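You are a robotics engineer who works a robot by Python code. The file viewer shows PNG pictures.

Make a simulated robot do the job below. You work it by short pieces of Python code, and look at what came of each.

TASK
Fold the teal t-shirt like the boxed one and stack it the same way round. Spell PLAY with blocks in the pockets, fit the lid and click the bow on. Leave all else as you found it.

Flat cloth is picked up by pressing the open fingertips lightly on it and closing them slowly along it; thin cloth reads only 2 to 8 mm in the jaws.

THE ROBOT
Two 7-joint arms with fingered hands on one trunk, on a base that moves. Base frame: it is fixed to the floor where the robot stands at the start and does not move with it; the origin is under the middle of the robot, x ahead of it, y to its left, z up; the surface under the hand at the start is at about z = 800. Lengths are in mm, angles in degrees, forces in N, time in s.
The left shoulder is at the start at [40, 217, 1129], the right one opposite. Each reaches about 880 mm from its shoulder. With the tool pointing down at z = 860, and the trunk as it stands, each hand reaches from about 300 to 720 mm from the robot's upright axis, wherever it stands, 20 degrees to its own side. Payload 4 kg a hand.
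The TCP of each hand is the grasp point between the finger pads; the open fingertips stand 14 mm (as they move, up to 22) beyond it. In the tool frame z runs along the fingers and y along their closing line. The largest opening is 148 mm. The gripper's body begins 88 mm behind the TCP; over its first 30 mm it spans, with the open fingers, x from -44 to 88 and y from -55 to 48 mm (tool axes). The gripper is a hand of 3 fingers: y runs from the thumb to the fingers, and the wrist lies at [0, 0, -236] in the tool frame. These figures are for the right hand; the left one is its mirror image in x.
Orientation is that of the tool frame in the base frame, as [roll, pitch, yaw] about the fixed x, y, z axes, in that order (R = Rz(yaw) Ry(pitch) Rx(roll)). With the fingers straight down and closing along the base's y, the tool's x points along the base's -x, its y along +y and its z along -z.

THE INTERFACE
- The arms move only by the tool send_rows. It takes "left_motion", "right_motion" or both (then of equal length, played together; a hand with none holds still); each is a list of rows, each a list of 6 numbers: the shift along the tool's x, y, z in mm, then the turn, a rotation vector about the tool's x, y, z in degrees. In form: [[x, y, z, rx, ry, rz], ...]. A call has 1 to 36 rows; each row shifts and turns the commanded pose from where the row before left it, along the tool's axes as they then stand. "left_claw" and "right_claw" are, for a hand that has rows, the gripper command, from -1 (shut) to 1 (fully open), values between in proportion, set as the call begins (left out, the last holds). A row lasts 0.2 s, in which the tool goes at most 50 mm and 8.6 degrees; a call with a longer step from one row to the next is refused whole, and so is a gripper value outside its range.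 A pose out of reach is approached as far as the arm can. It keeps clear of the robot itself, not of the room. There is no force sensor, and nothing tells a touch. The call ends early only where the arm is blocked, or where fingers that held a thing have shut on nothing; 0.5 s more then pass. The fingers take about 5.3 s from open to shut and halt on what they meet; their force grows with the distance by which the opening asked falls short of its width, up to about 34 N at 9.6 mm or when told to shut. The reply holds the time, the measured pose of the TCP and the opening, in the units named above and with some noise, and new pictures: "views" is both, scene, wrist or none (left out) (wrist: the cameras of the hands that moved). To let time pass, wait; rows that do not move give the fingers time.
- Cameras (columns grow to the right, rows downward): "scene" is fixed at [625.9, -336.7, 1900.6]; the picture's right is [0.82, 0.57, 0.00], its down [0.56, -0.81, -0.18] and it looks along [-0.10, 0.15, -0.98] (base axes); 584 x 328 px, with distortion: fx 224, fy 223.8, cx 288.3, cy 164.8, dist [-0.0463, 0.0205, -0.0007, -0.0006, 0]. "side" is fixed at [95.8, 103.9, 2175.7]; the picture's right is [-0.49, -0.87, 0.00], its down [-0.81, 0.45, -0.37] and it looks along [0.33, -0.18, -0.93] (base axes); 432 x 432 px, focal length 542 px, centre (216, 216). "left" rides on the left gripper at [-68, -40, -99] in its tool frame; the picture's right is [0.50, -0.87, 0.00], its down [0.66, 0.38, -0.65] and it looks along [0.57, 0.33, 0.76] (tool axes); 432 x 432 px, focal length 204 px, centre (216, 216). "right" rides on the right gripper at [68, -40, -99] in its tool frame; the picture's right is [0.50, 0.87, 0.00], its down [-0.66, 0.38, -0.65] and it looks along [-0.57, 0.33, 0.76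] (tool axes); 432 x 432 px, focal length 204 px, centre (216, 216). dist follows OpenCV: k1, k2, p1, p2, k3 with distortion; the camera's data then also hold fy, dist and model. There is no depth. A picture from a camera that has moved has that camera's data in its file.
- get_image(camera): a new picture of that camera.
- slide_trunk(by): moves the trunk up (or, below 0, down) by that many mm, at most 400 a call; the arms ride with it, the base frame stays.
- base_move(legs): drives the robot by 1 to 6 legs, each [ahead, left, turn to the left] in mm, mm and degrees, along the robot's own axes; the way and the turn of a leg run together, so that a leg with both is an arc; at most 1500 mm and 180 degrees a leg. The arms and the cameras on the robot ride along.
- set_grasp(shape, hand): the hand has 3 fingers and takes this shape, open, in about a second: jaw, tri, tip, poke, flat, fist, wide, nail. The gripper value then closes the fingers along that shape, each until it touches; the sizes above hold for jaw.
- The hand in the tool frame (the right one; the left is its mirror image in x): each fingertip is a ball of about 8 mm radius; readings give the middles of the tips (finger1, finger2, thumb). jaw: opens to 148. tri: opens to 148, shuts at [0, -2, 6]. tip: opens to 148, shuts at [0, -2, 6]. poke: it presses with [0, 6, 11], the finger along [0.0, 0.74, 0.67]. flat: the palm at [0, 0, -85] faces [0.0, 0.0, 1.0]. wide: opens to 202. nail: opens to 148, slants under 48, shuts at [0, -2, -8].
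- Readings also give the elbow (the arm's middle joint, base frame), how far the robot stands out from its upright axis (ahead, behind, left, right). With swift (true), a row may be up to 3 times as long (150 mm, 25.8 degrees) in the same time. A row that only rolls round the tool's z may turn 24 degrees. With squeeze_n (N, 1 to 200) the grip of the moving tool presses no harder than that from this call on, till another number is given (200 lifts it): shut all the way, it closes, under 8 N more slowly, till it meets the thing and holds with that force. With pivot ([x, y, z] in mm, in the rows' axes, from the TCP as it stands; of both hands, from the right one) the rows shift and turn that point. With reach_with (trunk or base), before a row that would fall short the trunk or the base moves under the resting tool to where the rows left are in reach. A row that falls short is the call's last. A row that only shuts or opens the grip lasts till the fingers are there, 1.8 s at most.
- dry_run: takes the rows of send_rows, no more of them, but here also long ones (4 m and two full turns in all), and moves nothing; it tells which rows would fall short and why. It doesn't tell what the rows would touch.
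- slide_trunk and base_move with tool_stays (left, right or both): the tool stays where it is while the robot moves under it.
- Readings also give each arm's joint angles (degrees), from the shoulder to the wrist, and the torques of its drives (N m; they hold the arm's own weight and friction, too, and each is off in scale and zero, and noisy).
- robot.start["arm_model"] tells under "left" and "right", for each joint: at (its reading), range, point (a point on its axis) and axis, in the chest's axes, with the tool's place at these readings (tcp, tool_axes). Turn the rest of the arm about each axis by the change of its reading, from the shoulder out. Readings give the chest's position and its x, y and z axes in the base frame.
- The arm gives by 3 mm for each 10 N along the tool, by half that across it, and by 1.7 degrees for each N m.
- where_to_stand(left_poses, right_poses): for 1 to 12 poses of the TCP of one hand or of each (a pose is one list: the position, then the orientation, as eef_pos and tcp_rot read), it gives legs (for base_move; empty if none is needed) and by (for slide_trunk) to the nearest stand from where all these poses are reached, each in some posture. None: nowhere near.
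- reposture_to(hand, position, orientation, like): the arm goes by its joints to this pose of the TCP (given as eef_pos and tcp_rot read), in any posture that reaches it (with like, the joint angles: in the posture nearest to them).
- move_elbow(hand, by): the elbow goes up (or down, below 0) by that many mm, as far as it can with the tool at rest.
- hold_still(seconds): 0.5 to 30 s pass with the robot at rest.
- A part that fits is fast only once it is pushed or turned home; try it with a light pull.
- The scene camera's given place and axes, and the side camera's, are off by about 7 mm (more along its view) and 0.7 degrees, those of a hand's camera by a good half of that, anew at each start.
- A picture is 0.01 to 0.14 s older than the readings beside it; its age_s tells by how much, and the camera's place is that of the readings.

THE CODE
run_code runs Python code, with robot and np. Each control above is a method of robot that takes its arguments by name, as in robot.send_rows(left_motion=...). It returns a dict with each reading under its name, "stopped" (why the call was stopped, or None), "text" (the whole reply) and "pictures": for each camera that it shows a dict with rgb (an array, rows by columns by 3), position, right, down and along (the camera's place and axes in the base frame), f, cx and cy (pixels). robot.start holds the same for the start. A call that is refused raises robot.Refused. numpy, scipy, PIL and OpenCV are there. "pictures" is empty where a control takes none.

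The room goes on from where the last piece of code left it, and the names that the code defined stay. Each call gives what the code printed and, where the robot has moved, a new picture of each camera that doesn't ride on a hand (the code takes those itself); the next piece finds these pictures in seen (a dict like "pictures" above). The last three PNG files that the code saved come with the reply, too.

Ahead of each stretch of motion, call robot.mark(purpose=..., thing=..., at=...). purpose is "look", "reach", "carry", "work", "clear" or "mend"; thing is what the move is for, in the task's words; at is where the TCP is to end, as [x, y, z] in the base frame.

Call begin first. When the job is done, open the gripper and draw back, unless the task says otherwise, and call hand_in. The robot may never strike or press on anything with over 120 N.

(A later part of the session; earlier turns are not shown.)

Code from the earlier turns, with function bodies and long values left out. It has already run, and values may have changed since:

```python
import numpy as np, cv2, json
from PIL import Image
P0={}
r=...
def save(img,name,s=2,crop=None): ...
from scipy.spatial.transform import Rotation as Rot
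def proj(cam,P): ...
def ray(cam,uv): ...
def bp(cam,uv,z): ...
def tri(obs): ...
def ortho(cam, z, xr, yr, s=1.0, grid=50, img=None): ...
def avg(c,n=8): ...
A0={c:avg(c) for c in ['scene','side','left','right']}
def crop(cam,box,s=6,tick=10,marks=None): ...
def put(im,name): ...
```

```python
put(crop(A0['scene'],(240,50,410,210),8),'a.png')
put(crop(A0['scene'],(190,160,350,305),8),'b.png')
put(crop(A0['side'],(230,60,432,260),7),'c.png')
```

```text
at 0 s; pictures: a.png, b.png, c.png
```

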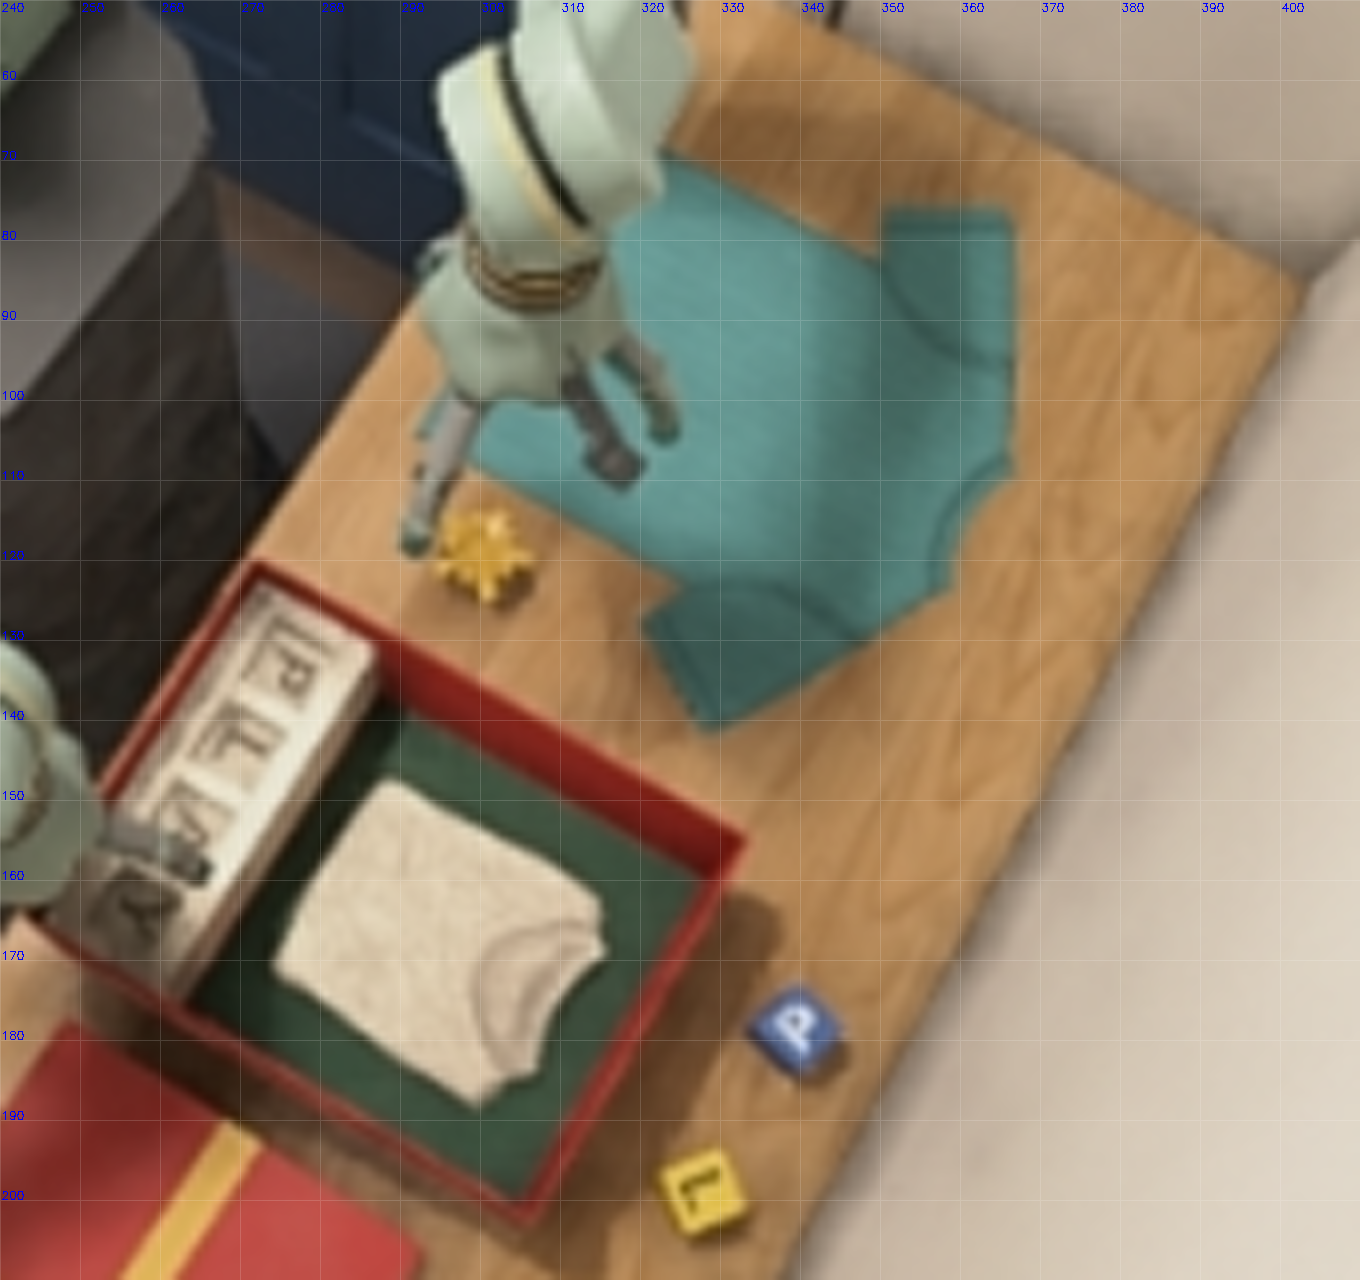

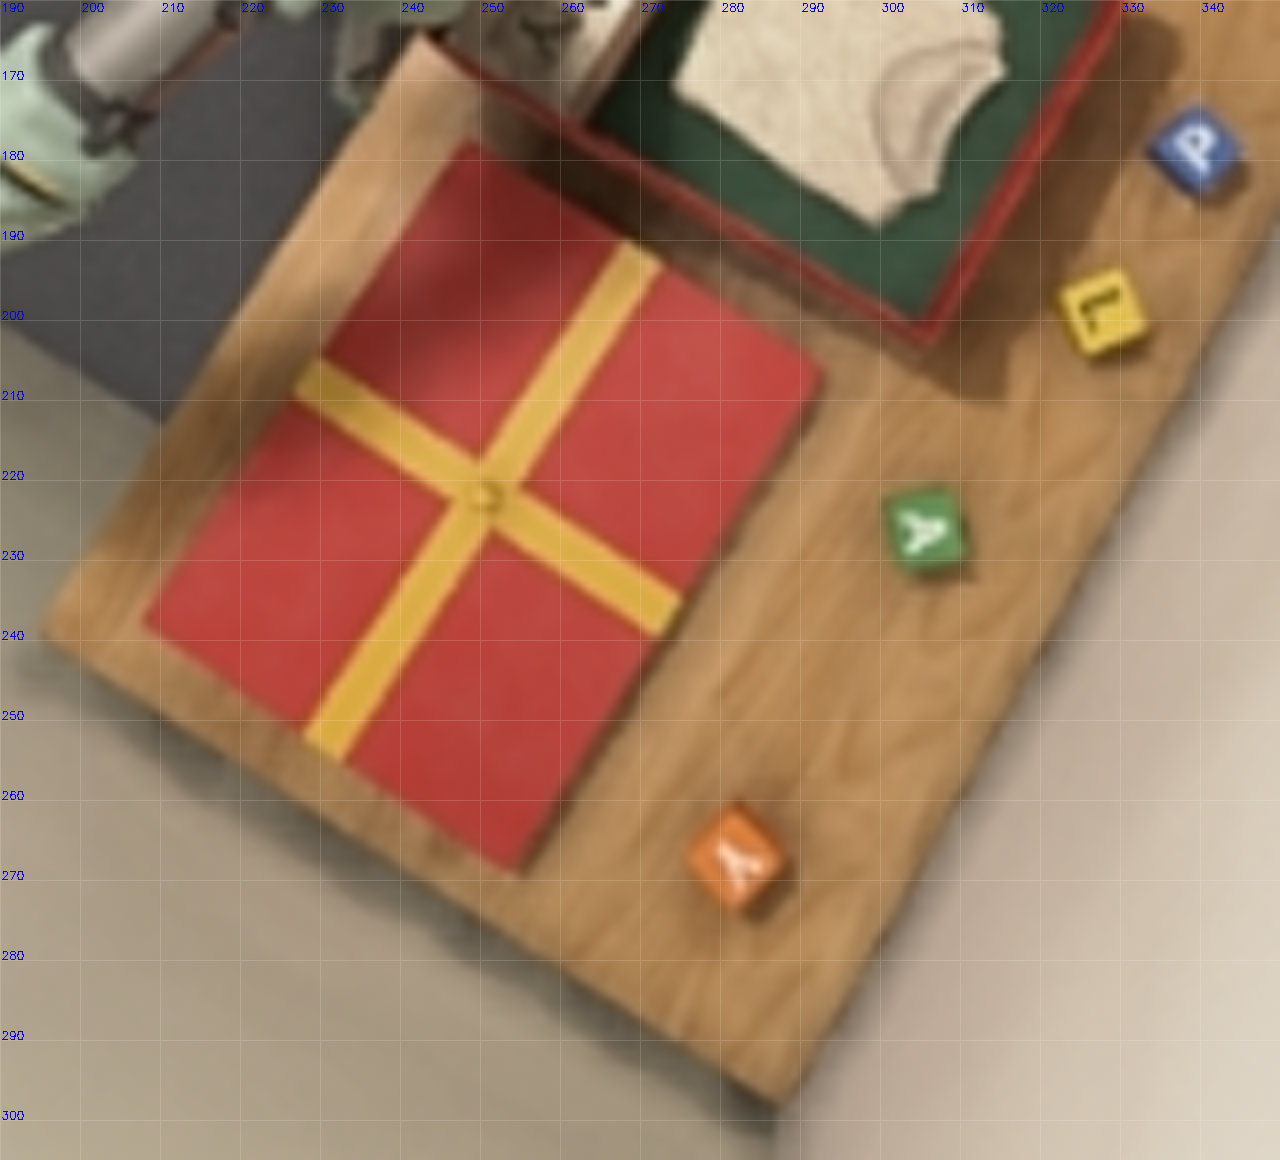

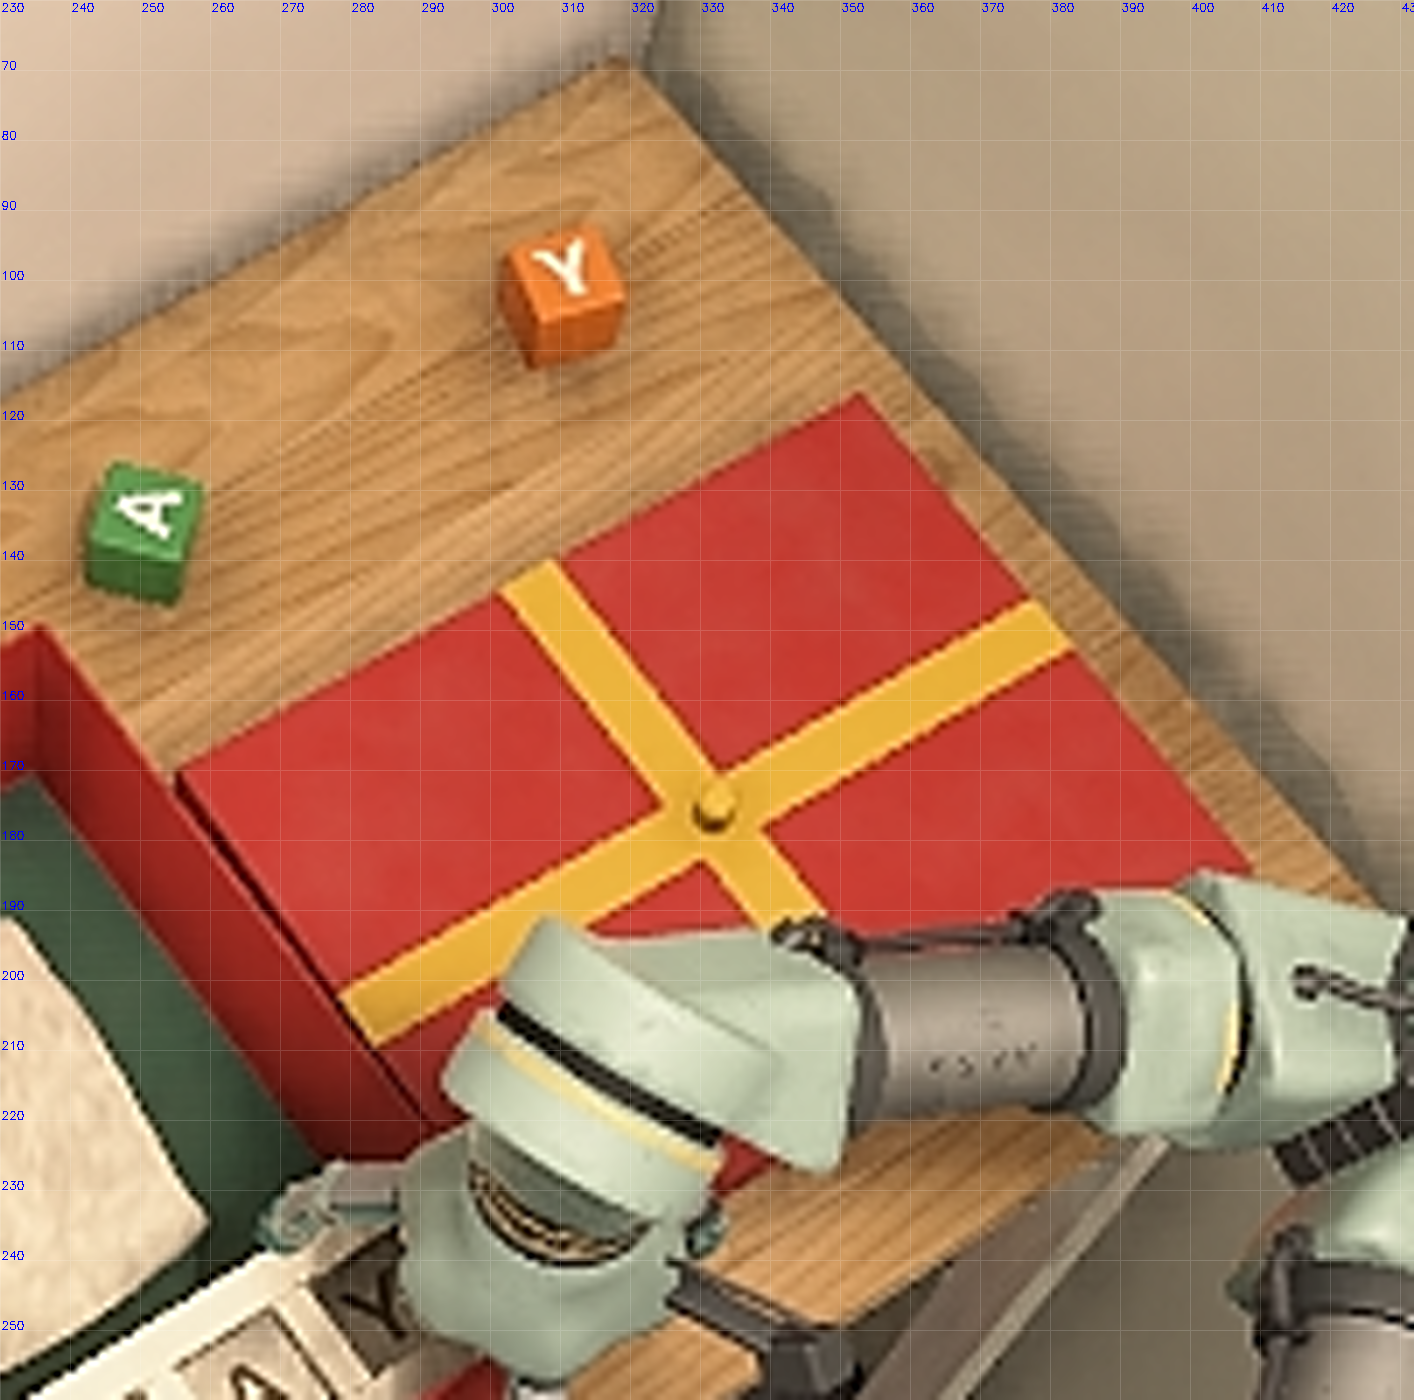

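```python
put(crop(A0['side'],(0,220,200,432),6),'a.png')
put(crop(A0['left'],(0,0,200,270),5),'b.png')
```

```text
at 0 s; pictures: a.png, b.png
```

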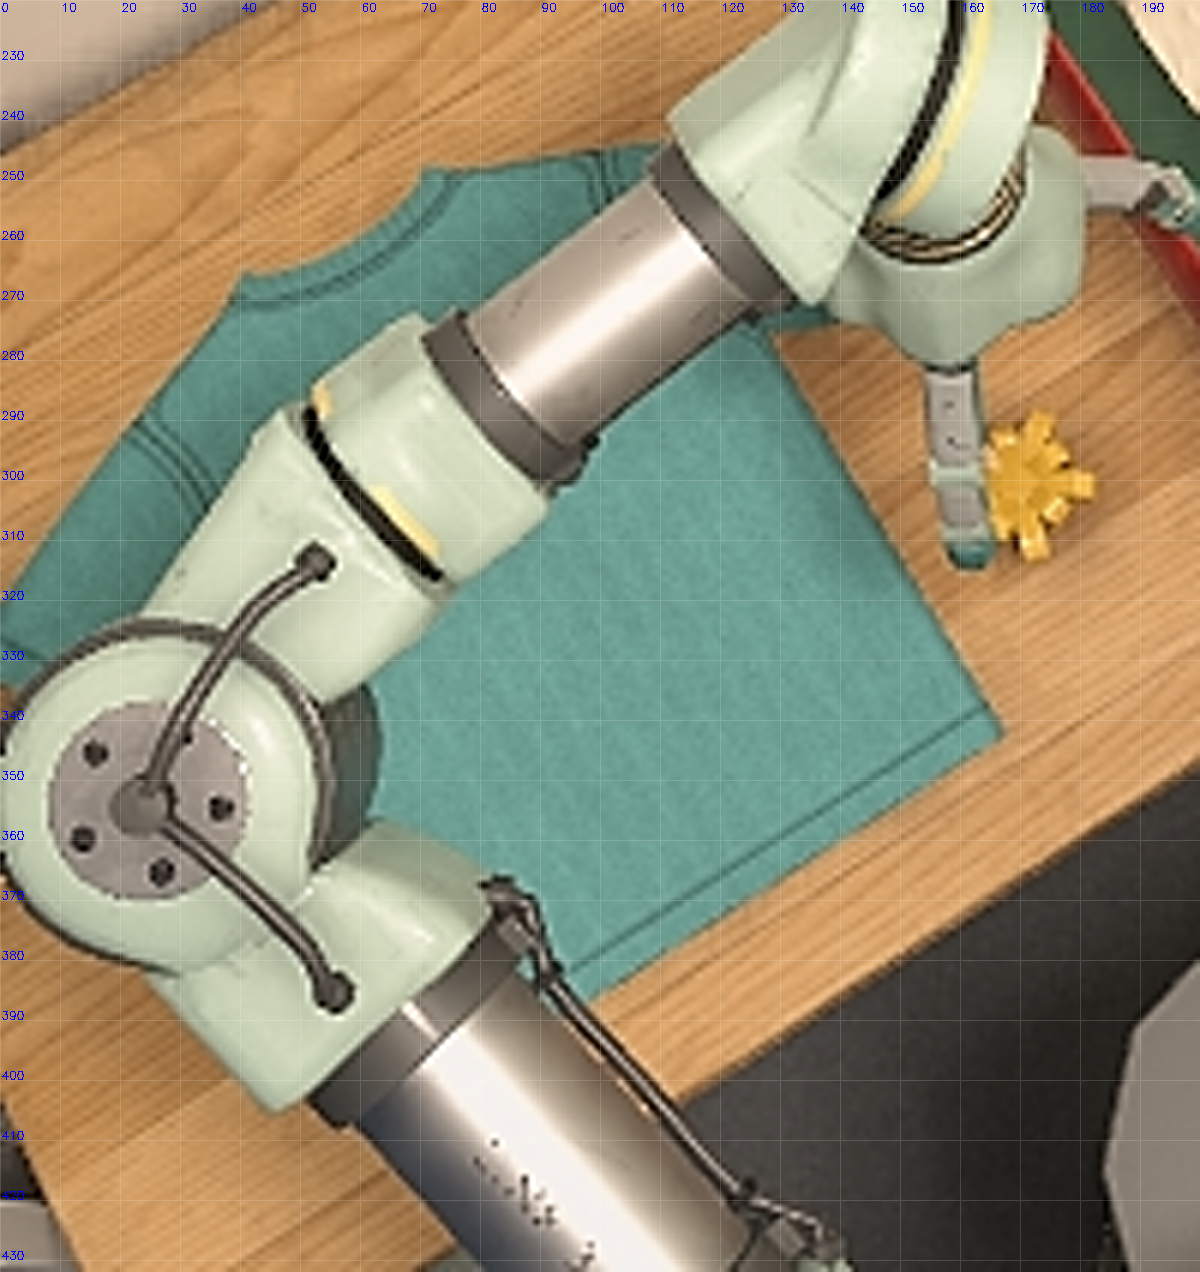

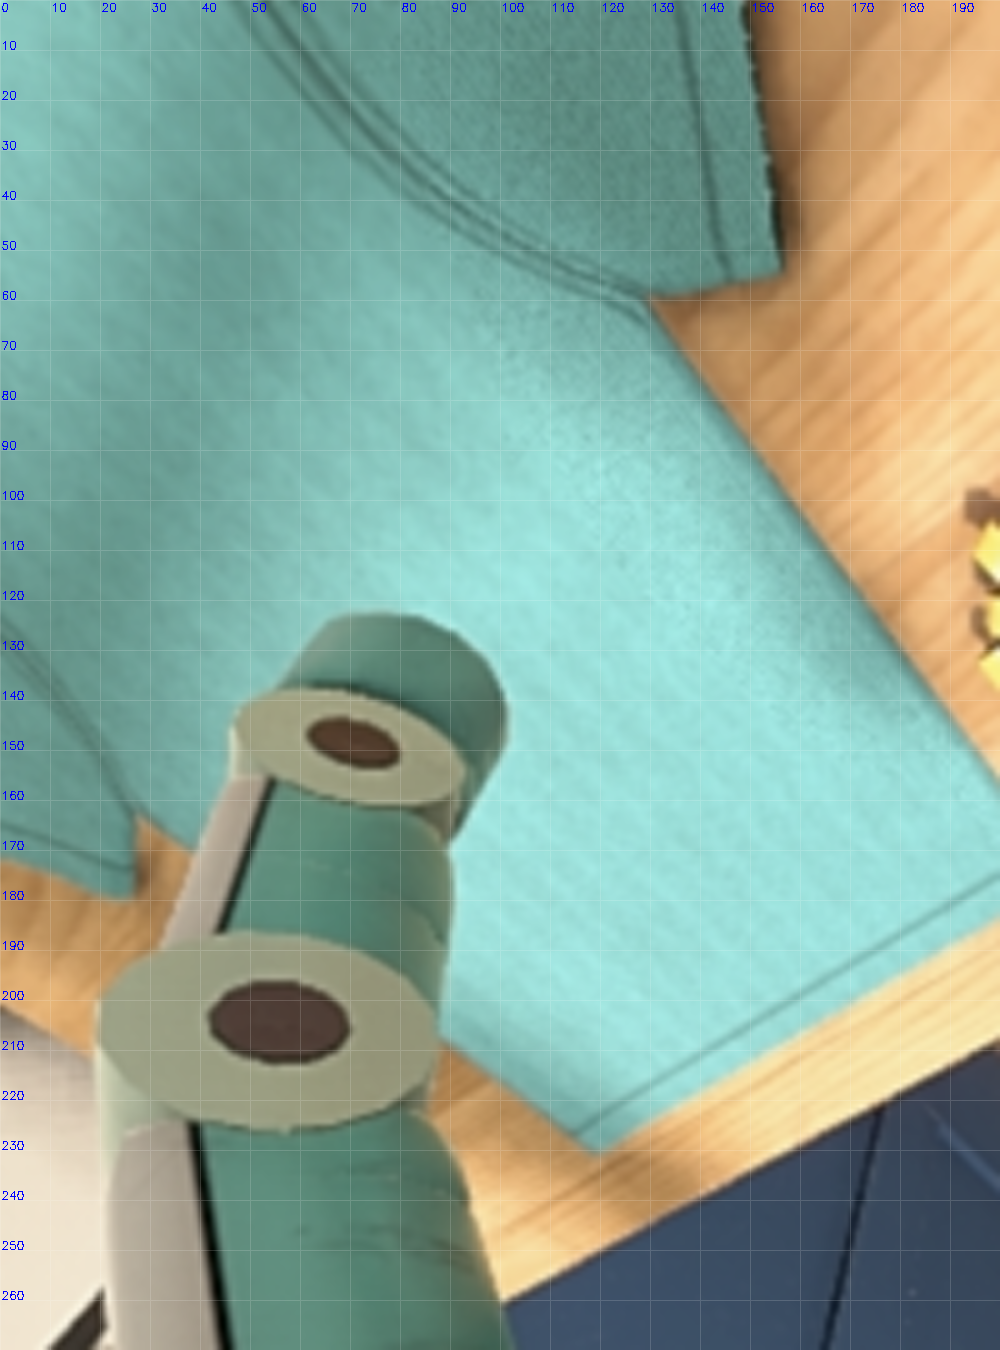

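```python
from scipy.optimize import least_squares
def Rz(a):
    a=np.radians(a); return np.array([[np.cos(a),-np.sin(a),0],[np.sin(a),np.cos(a),0],[0,0,1]])
def corr(cam,d):
    # d: shift (cam axes), rotvec deg (cam axes)
    c=dict(cam); M=np.stack([cam['right'],cam['down'],cam['along']],1)
    U,_,Vt=np.linalg.svd(M); M=U@Vt
    c['position']=np.asarray(cam['position'])+M@d[:3]
    M2=M@Rot.from_rotvec(np.radians(d[3:])).as_matrix()
    c['right'],c['down'],c['along']=M2.T
    return c
OBS=[]
def ob(key,cam,d,sig=0.5):
    for n,uv in d.items(): OBS.append((key,cam,n,np.array(uv[:2],float),uv[2] if len(uv)>2 else sig))
ob('side',A0['side'],dict(bT_nl=(225.8,300.8),bB_nl=(225.5,312.5),bT_fl=(154.8,195.7),bT_fr=(235.6,149.0),bF_fr=(234.3,170.5),
 lT_fl=(255.2,170.3),lT_fr=(352.6,116.0),t_fr=(318.5,67.5,1),s_hemR=(167.2,342.3),s_pitR=(128.7,276.0),s_nL=(40.3,265),s_nR=(70.3,248.2),
 c_nl=(217.3,262.2,1),c_nr=(259.8,234.6),c_sR=(231.5,190.8),c_nR=(217,191.8),c_nL=(190.6,206.8),c_sL=(185,217.8),knob=(332.3,174.3),
 r_fl=(301.2,144.3),r_fr=(308.8,139.8),r_lf=(278.4,202.7),r_ln=(283.6,209.5),r_rf=(377.5,145.5),r_rn=(383.4,152.5),
 p0_fl=(216,279),p0_fr=(231.5,270.2),p0_nr=(240,284.3),p1_fl=(235.8,267.5),p1_fr=(251,258.6),p1_nr=(259.5,272.5),p2_fl=(255,255.8),p2_fr=(269.8,247),p2_nr=(278.3,260.5),p3_fl=(274,244.5),p3_nl=(283,257),
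 fL2=(161.5,311,1.2),fLt=(197.5,256,1.2),fR1=(303,285.3,1.2),fR2=(270.5,235,1.2),fRt=(330,237,1.2)))
ob('scene',A0['scene'],dict(bT_nl=(271.5,119.8),bT_fl=(333.5,155),bT_fr=(306.3,203.3),bT_nr=(242.5,164.5,1),lT_fl=(293,206.3),lT_nl=(248.3,177.3),lT_nr=(207.7,237.8),lT_fr=(254.6,269.6),
 t_fr=(287.5,298.8,1),t_nr=(194.5,239.5,1),t_fl=(403.8,85.5,1),s_pitR=(325,122.6),s_slR=(319.8,127.8),s_stR=(328.5,142.2),s_nR=(358.6,124),s_nL=(367,109),s_stL=(366.6,75.8),s_slL=(350,75.8),s_pitL=(349.7,82.6),
 r_fl=(275.2,235),r_fr=(272.2,239.8),r_lf=(273,192.6),r_ln=(268.2,189.8),r_rf=(232.3,255.3),r_rn=(227.8,252),
 c_nl=(288.2,147.3),c_nr=(274,171.2),c_sR=(299.6,188.8),c_nR=(307,184.2),c_nL=(315.8,169.2),c_sL=(315,162.8),knob=(250.3,222.2),
 fLt=(291.8,117.5,1),fL1=(323,103.5,1),fL2=(293.5,82.5,1),fR2=(264.5,158.5,1)))
ob('left',A0['left'],dict(s_hemR=(213.3,175),s_hemL=(119.5,231.3),s_pitR=(129.3,59.3),s_slR=(157,54.3),s_pitL=(27.2,162.3),s_slL=(26.6,180),bB_nl=(299.7,132.3),bT_nl=(331.5,167.5,1),
 p0_fr=(361.8,75.2),p0_nr=(367.5,111.8),p0_nl=(329,133),p1_fr=(427.8,34.8),p1_nr=(427.3,79.3),p1_nl=(381.3,104.2),c_nl=(316,23.5,2)),0.6)
ob('right',A0['right'],dict(bB_nr=(192.5,122.5,1),lT_nl=(152.6,139),lB_nl=(156.6,133),p3_fr=(176,214.3),p3_fl=(213,227.3),p2_fr=(224,231.3),p2_fl=(255.6,243),p1_fr=(266,246.8),p1_fl=(292.8,256.5),
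 p0_fr=(302.7,260),p0_fl=(325.5,268.5),bF_fl=(234,299,1),bF_fr=(137,273,1),r_ln=(128.3,210.7),r_lf=(124.4,222.7),c_sR=(160.5,267.5,1.5)),0.6)
FIX=dict(fL1=(520.4,90.3,1038),fL2=(379.3,89.4,1038),fLt=(450.4,-32.6,1038),fR1=(294.1,-225.3,938.9),fR2=(435.9,-224.3,938.8),fRt=(365.3,-348.4,939))
par=dict(zt=800,bx=505,by=-165,ba=3,bL=330,bW=255,bH=100,bt=3,bf=4,lx=520,ly=-500,la=2,lL=262,lW=340,lH=10,rw=26,pu=-120,pv=0,pp=57,ps=44,pz=60)
def model(n,q):
    zt=q['zt']
    if n in FIX: return np.array(FIX[n])
    a,b=n.split('_') if '_' in n else (n,'')
    if a in('bT','bB','bF'):
        su=1 if b[0]=='f' else -1; sv=1 if b[1]=='l' else -1
        t=q['bt'] if a=='bF' else 0
        return np.array([q['bx'],q['by'],zt+{'bT':q['bH'],'bB':0,'bF':q['bf']}[a]])+Rz(q['ba'])@[su*(q['bL']/2-t),sv*(q['bW']/2-t),0]
    if a in('lT','lB'):
        su=1 if b[0]=='f' else -1; sv=1 if b[1]=='l' else -1
        return np.array([q['lx'],q['ly'],zt+(q['lH'] if a=='lT' else 0)])+Rz(q['la'])@[su*q['lL']/2,sv*q['lW']/2,0]
    if a=='r':
        w=q['rw']/2
        d={'fl':(q['lL']/2,w),'fr':(q['lL']/2,-w),'lf':(w,q['lW']/2),'ln':(-w,q['lW']/2),'rf':(w,-q['lW']/2),'rn':(-w,-q['lW']/2)}[b]
        return np.array([q['lx'],q['ly'],zt+q['lH']])+Rz(q['la'])@[d[0],d[1],0]
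    if a in('p0','p1','p2','p3'):
        i=int(a[1]); su=1 if b[0]=='f' else -1; sv=1 if b[1]=='l' else -1
        return np.array([q['bx'],q['by'],zt+q['pz']])+Rz(q['ba'])@[q['pu']+su*q['ps']/2,q['pv']+(1.5-i)*q['pp']+sv*q['ps']/2,0]
    return None
CK=['side','scene','left','right']
def BA(OBS,par,verbose=True):
    free=sorted({o[2] for o in OBS if model(o[2],par) is None})
    init=[]
    for n in free:
        o=[o for o in OBS if o[2]==n][0]; init.append(bp(o[1],o[3],803))
    pk=list(par)
    x0=np.concatenate([np.zeros(24),[par[k] for k in pk],np.ravel(init)])
    def unpack(x):
        return {k:x[6*i:6*i+6] for i,k in enumerate(CK)},dict(zip(pk,x[24:24+len(pk)])),dict(zip(free,x[24+len(pk):].reshape(-1,3)))
    def res(x):
        D,q,F=unpack(x); r=[]; cache={}
        for key,cam,n,uv,s in OBS:
            if id(cam) not in cache: cache[id(cam)]=corr(cam,D[key])
            p=F[n] if n in F else model(n,q)
            r+=list((proj(cache[id(cam)],p)[0]-uv)/s)
        for k in CK:
            f=1 if k in('side','scene') else 0.55
            r+=list(D[k][:3]/(f*np.array([4,4,7])))+list(D[k][3:]/(f*0.45))
        for n in F:
            if n.startswith('s_'): r.append((F[n][2]-q['zt']-2.5)/1.5)
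            if n.startswith('t_'): r.append((F[n][2]-q['zt'])/0.5)
        r.append((q['bt']-3)/1); r.append((q['zt']-800)/5)
        return np.array(r)
    s=least_squares(res,x0,loss='soft_l1',f_scale=2)
    D,q,F=unpack(s.x)
    sd=np.sqrt(np.diag(np.linalg.pinv(s.jac.T@s.jac)))
    if verbose:
        for k in CK: print(k,np.round(D[k],2))
        print({k:(round(q[k],1),round(sd[24+i],1)) for i,k in enumerate(pk)})
        for n in F: print(n,np.round(F[n],1),end='; ')
        r=res(s.x)[:2*len(OBS)].reshape(-1,2); print('\nrms',np.sqrt((r**2).mean()))
        print([(o[0],o[2],np.round(e*o[4],1).tolist()) for o,e in zip(OBS,r) if np.abs(e).max()>2])
    return D,q,F
D,Q,F=BA(OBS,par)
```

```text
side [-1.51 -1.55  5.71  0.35 -0.4   0.32]
scene [ 3.74 -1.    2.8  -0.14  0.51  0.29]
left [-0.95 -2.54  0.81  0.1  -0.24 -0.12]
right [-1.01 -0.55 -6.4   0.08 -0.07 -0.18]
{'zt': (np.float64(800.2), np.float64(2.6)), 'bx': (np.float64(524.0), np.float64(1.4)), 'by': (np.float64(-164.4), np.float64(1.2)), 'ba': (np.float64(3.4), np.float64(0.2)), 'bL': (np.float64(326.6), np.float64(1.8)), 'bW': (np.float64(245.1), np.float64(1.4)), 'bH': (np.float64(120.4), np.float64(2.1)), 'bt': (np.float64(3.7), np.float64(0.9)), 'bf': (np.float64(6.0), np.float64(2.5)), 'lx': (np.float64(534.3), np.float64(1.8)), 'ly': (np.float64(-493.7), np.float64(2.0)), 'la': (np.float64(1.9), np.float64(0.2)), 'lL': (np.float64(258.4), np.float64(1.6)), 'lW': (np.float64(337.9), np.float64(1.7)), 'lH': (np.float64(20.9), np.float64(1.5)), 'rw': (np.float64(26.0), np.float64(0.9)), 'pu': (np.float64(-119.6), np.float64(0.8)), 'pv': (np.float64(-0.3), np.float64(0.6)), 'pp': (np.float64(56.7), np.float64(0.3)), 'ps': (np.float64(42.2), np.float64(0.3)), 'pz': (np.float64(85.7), np.float64(1.6))}
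c_nL [ 649.4 -111.5  816.6]; c_nR [ 654.4 -196.7  813.8]; c_nl [476.  -96.6 818.7]; c_nr [ 487.  -233.8  818. ]; c_sL [630.1 -84.2 811. ]; c_sR [ 638.1 -234.2  811. ]; knob [ 535.  -492.8  837.6]; s_hemL [337.9 378.8 802.7]; s_hemR [358.4 110.6 803.4]; s_nL [701.9 311.2 803.2]; s_nR [706.7 222.1 802.3]; s_pitL [545.7 389.7 802.5]; s_pitR [561.2 120.3 802.9]; s_slL [525.7 427.5 802.7]; s_slR [547.3  84.9 802.6]; s_stL [601.  479.6 802.7]; s_stR [628.4  45.1 802.7]; t_fl [797.9 549.1 800.2]; t_fr [ 872.9 -679.3  800.2]; t_nr [ 360.  -713.6  800.2]; 
rms 0.6288819435608316
[('scene', 'fL2', [0.7, 3.5]), ('right', 'bF_fr', [-2.9, -0.0])]
at 0 s; pictures: none, as the robot has not moved
```

```python
def fix(cam,key): return corr(cam,D[key])
C0={k:fix(A0[k],k) for k in CK}
put(crop(A0['scene'],(130,0,450,200),5),'a.png')
put(ortho(C0['scene'],800,(-600,950),(-1100,1000),0.7,grid=100),'b.png')
r=robot.dry_run(left_motion=[[0,0,100,0,0,0],[ -200,200,100,0,0,0]])
print(r)
print(robot.where_to_stand(left_poses=[[620,450,815,180,0,180],[620,220,815,180,0,180]],right_poses=[[370,360,815,180,0,180],[370,260,815,180,0,180]]))
```

```text
{'stopped': None, 'text': 'every row is in reach\nleft fingertips at the last pose, as now bent (base frame): [[719.0, 292.0, 840.0], [577.0, 291.0, 840.0], [649.0, 169.0, 840.0]]', 'every row is in reach': '', 'left fingertips at the last pose, as now bent (base frame)': [[719.0, 292.0, 840.0], [577.0, 291.0, 840.0], [649.0, 169.0, 840.0]], 'pictures': {}}
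{'stopped': None, 'text': 'legs: [[150.0, 150.0, 0.0], [0.0, 0.0, 15.0]]\nby: -200.0', 'legs': [[150.0, 150.0, 0.0], [0.0, 0.0, 15.0]], 'by': -200.0, 'pictures': {}}
at 0 s; pictures: scene, side, a.png, b.png
```

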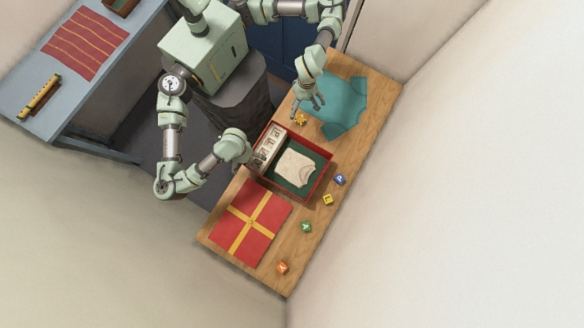

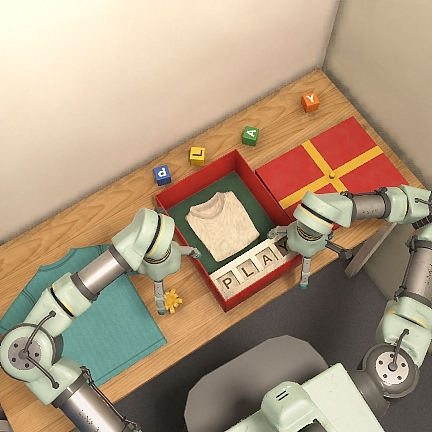

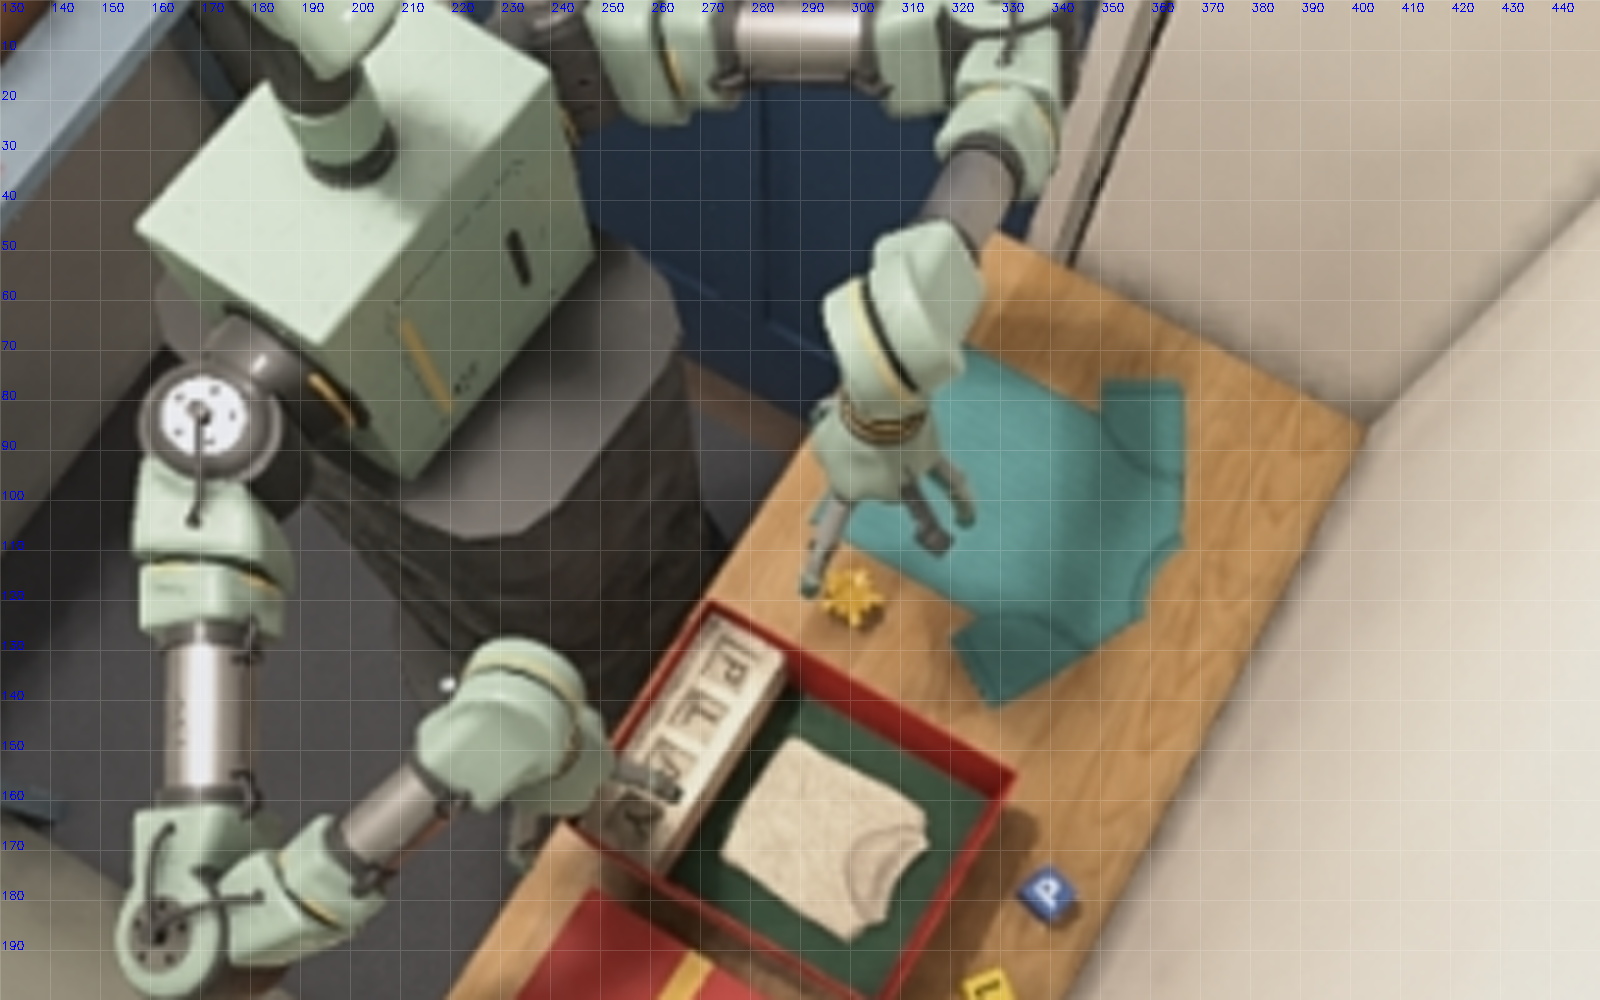

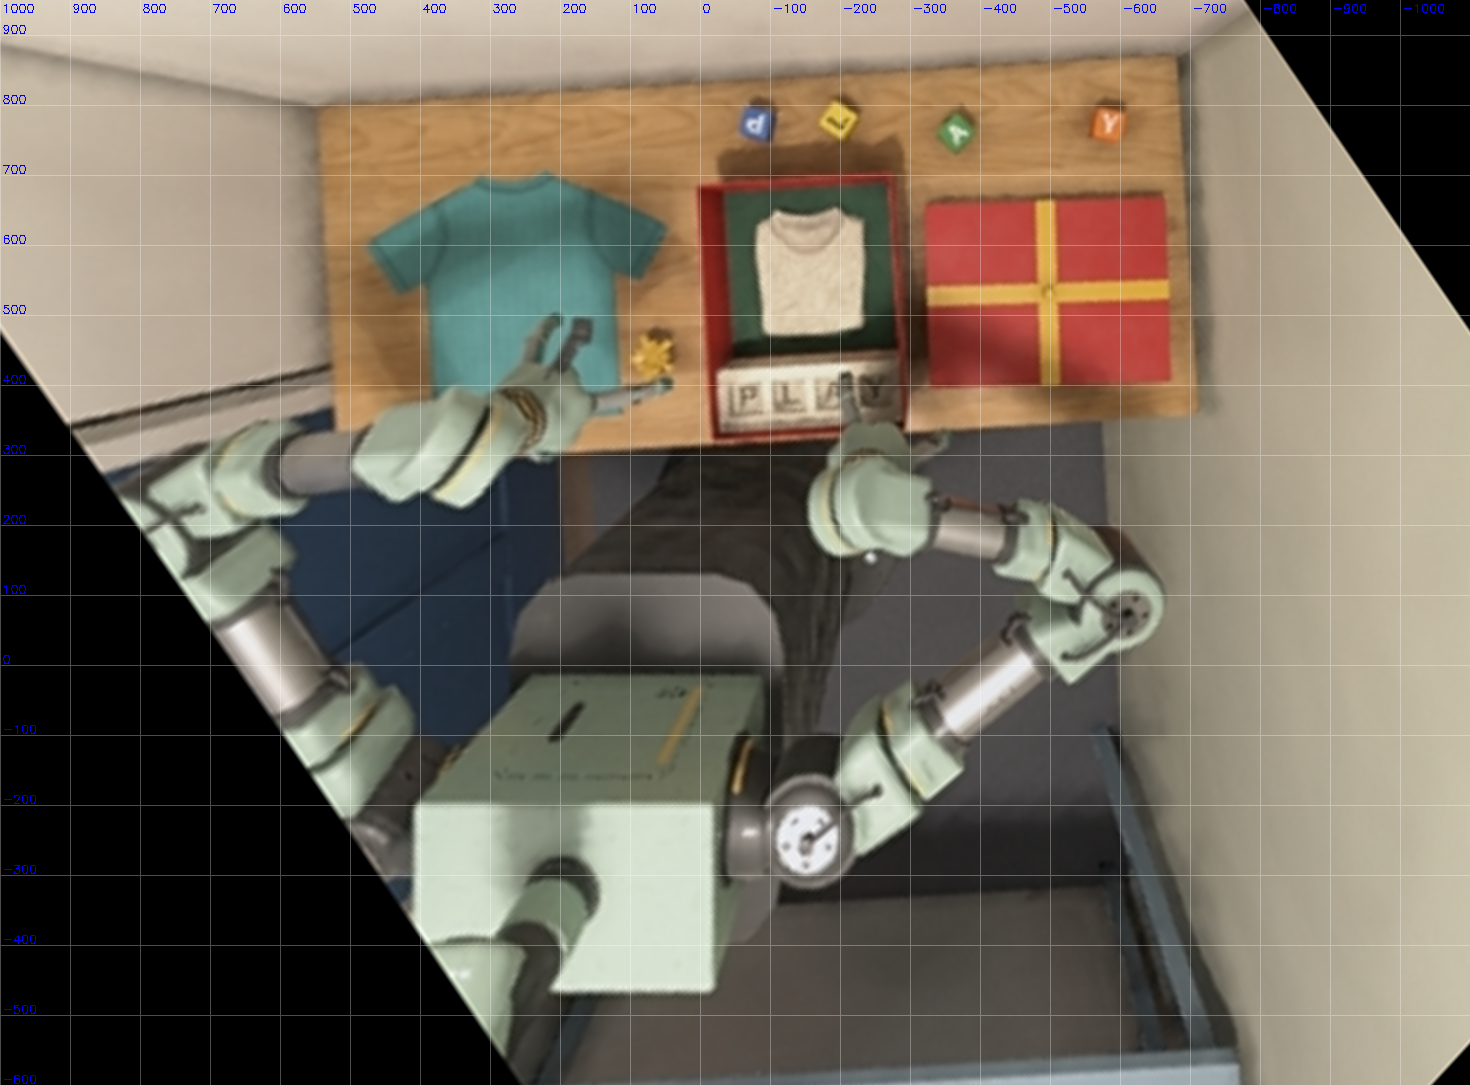

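```python
r=robot.get_image(camera='left'); print([k for k in r])
AM=robot.start['arm_model']
def fk(side,q,full=False):
    m=AM[side]; R=np.eye(3); t=np.zeros(3); pts=[]; axs=[]
    for i in range(7):
        p=np.array(m['point'][i]); a=np.array(m['axis'][i]); a=a/np.linalg.norm(a)
        pts.append(R@p+t); axs.append(R@a)
        Ri=Rot.from_rotvec(a*np.radians(q[i]-m['at'][i])).as_matrix()
        t=t+R@(p-Ri@p); R=R@Ri
    TA=np.array(m['tool_axes']).T; U,_,Vt=np.linalg.svd(TA); TA=U@Vt
    return (R@np.array(m['tcp'])+t,R@TA,np.array(pts),np.array(axs))
def rpy(r): return Rot.from_euler('xyz',r,degrees=True).as_matrix()
def torpy(R): return Rot.from_matrix(R).as_euler('xyz',degrees=True)
def chest(bx,by,h,dz=0):
    return Rz(h)@np.array([5.,-0.6,0])+np.array([bx,by,1127.9+dz]),Rz(h)
def chest_now(s):
    return np.array(s['chest position']),np.array(s['chest axes']).T
def ik(side,p,R,ch,q0,ez=None,w=0.02):
    cp,cR=ch; pl=cR.T@(np.array(p)-cp); Rl=cR.T@R
    lo,hi=np.array(AM[side]['range']).T
    def res(q):
        a,b,pts,_=fk(side,q)
        r=list(a-pl)+list(np.degrees(Rot.from_matrix(Rl.T@b).as_rotvec())*4)+list(w*(q-q0))
        if ez is not None: r.append(0.3*((cR@pts[3]+cp)[2]-ez))
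        return np.array(r)
    s=least_squares(res,np.clip(q0,lo+1,hi-1),bounds=(lo,hi))
    a,b,pts,_=fk(side,s.x)
    return s.x,float(np.linalg.norm(res(s.x)[:6])),(cR@pts.T).T+cp
def down(yaw=0,tilt=0,tdir=0):
    # yaw 0: as at the start (thumb on -y). tilt: wrist leans toward azimuth tdir
    ax=np.array([-np.sin(np.radians(tdir)),np.cos(np.radians(tdir)),0])
    return Rot.from_rotvec(ax*np.radians(tilt)).as_matrix()@Rz(yaw)@np.diag([-1.,1,-1])
S=robot.start
print(fk('left',np.array(S['left_joint angles']))[0])
for base in [(0,0,0),(40,20,15),(50,20,20)]:
    ch=chest(*base); print('base',base)
    for side,L in [('left',[((603,75,815),down()),((590,290,825),down(0,35,93)),((579,445,815),down()),((594,222,825),down(0,35,-87))]),
                   ('right',[((385,138,815),down()),((378,205,825),down(0,35,93)),((372,355,815),down()),((378,285,825),down(0,35,-87))])]:
        q=np.array(S[side+'_joint angles'])
        for p,R in L:
            q,e,pts=ik(side,p,R,ch,q)
            print(side,p,np.round(q),round(e,1),'elbow',np.round(pts[3]),'wrist',np.round(pts[5]))
```

```text
['stopped', 'text', 'taken', 'pictures']
[441.24682808  51.15625411 -78.96804444]
base (0, 0, 0)
left (603, 75, 815) [  84.   12.  -96.   61. -121.   98.  -70.] 0.0 elbow [ 402.  264. 1092.] wrist [ 603.   75. 1051.]
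left (590, 290, 825) [  71.   45.  -75.   59.  -95.   92. -111.] 0.0 elbow [ 307.  455. 1048.] wrist [ 583.  425. 1018.]
left (579, 445, 815) [  83.   48.  -92.   59. -120.   97. -108.] 0.0 elbow [ 304.  469. 1094.] wrist [ 579.  445. 1051.]
left (594, 222, 825) [  89.   11. -114.   61. -141.  120.  -80.] 0.0 elbow [ 404.  261. 1112.] wrist [ 601.   87. 1018.]
right (385, 138, 815) [  70.   -8.  -82.   90. -153.  124.  142.] 0.0 elbow [ 379. -139. 1014.] wrist [ 385.  138. 1051.]
right (378, 205, 825) [  76.  -23.  -90.   71. -164.  146.  124.] 79.1 elbow [ 355.  -46. 1050.] wrist [ 365.  233. 1045.]
right (372, 355, 815) [  75.  -23.  -90.   71. -133.   91.  157.] 85.4 elbow [ 354.  -46. 1047.] wrist [ 367.  233. 1043.]
right (378, 285, 825) [  65.  -10.  -81.   86. -136.   77.  160.] 0.0 elbow [ 364. -126.  983.] wrist [ 385.  150. 1018.]
base (40, 20, 15)
left (603, 75, 815) [  84.   -9.  -97.   50. -121.   98.  -75.] 0.0 elbow [ 387.  248. 1090.] wrist [ 603.   75. 1051.]
left (590, 290, 825) [  74.   26.  -76.   55.  -99.   94. -111.] 0.0 elbow [ 306.  455. 1041.] wrist [ 583.  425. 1018.]
left (579, 445, 815) [  84.   29.  -94.   56. -120.   98. -108.] 0.0 elbow [ 304.  472. 1093.] wrist [ 579.  445. 1051.]
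left (594, 222, 825) [  88.  -10. -116.   50. -138.  118.  -84.] 0.0 elbow [ 388.  245. 1107.] wrist [ 601.   87. 1018.]
right (385, 138, 815) [  66.   10.  -79.  113. -158.  132.  155.] 0.0 elbow [ 469. -121.  990.] wrist [ 385.  138. 1051.]
right (378, 205, 825) [  81.  -23. -102.   64. -147.  148.  133.] 0.0 elbow [ 401.   68. 1076.] wrist [ 371.  340. 1018.]
right (372, 355, 815) [  78.  -23.  -90.   63. -136.  107.  157.] 6.0 elbow [ 397.   68. 1061.] wrist [ 373.  347. 1051.]
right (378, 285, 825) [  58.    7.  -75.  109. -153.   89.  172.] 0.0 elbow [ 444. -113.  944.] wrist [ 385.  150. 1018.]
base (50, 20, 20)
left (603, 75, 815) [  84.  -16.  -97.   46. -120.   98.  -78.] 0.0 elbow [ 378.  236. 1090.] wrist [ 603.   75. 1051.]
left (590, 290, 825) [  75.   19.  -77.   50. -100.   96. -114.] 0.0 elbow [ 305.  442. 1043.] wrist [ 583.  425. 1018.]
left (579, 445, 815) [  84.   22.  -95.   51. -119.   98. -110.] 0.0 elbow [ 303.  459. 1092.] wrist [ 579.  445. 1051.]
left (594, 222, 825) [  88.  -16. -116.   46. -137.  117.  -86.] 0.0 elbow [ 379.  234. 1103.] wrist [ 601.   87. 1018.]
right (385, 138, 815) [  65.   14.  -78.  118. -159.  135.  159.] 0.0 elbow [ 493. -111.  983.] wrist [ 385.  138. 1051.]
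right (378, 205, 825) [  81.  -17. -100.   71. -148.  150.  138.] 0.0 elbow [ 431.   72. 1070.] wrist [ 371.  340. 1018.]
right (372, 355, 815) [  70.  -20.  -78.   67. -157.  123.  151.] 0.0 elbow [ 408.   80. 1021.] wrist [ 372.  355. 1051.]
right (378, 285, 825) [  49.    9.  -65.  115. -164.  102.  165.] 0.0 elbow [439. -98. 901.] wrist [ 385.  150. 1018.]
at 0 s; pictures: none, as the robot has not moved
```

```python
def plane_view(cam,o,eu,ev,ur,vr,s=1.0,grid=100):
    us=np.arange(ur[0],ur[1],1/s); vs=np.arange(vr[1],vr[0],-1/s)
    V,U=np.meshgrid(vs,us,indexing='ij')
    Pp=np.array(o)+U.reshape(-1,1)*np.array(eu)+V.reshape(-1,1)*np.array(ev)
    uv=proj(cam,Pp).astype(np.float32); uv[((Pp-cam['position'])@cam['along'])<1]=-100
    out=cv2.remap(np.ascontiguousarray(cam['rgb']),uv[:,0].reshape(U.shape)-0.5,uv[:,1].reshape(U.shape)-0.5,cv2.INTER_CUBIC)
    for u in range(int(np.ceil(ur[0]/grid)*grid),ur[1],grid):
        c=int((u-ur[0])*s); cv2.line(out,(c,0),(c,8),(255,255,0),1); cv2.putText(out,str(u),(c+2,20),0,0.4,(255,255,0),1)
    for v in range(int(np.ceil(vr[0]/grid)*grid),vr[1],grid):
        c=int((vr[1]-v)*s); cv2.line(out,(0,c),(8,c),(255,255,0),1); cv2.putText(out,str(v),(10,c+4),0,0.4,(255,255,0),1)
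    return out
e=Rz(3.4)[:,0]
put(np.hstack([plane_view(C0[k],(0,515,0),e,(0,0,1),(-700,900),(0,1500),0.55) for k in ['scene','left']]),'a.png')
for uv in [(266,71),(287,83),(265,76),(282,88.5)]: print(uv,bp(C0['scene'],uv,0))
print(bp(C0['scene'],(327,46.5),800))
for uv in [(200,210),(222,233),(209,205)]: print('L',uv,bp(C0['left'],uv,0))
```

```text
(266, 71) [-224.69616658  578.01017093    0.        ]
(287, 83) [7.29751006e+00 5.86798700e+02 2.27373675e-13]
(265, 76) [-202.38187839  530.38450761    0.        ]
(282, 88.5) [  0.61689089 514.71346052   0.        ]
[326.71062457 511.29475517 800.        ]
L (200, 210) [-225.77377268  576.80462033    0.        ]
L (222, 233) [-512.0570067  552.3741048    0.       ]
L (209, 205) [-218.9061256   496.60671593    0.        ]
at 0 s; pictures: a.png
```

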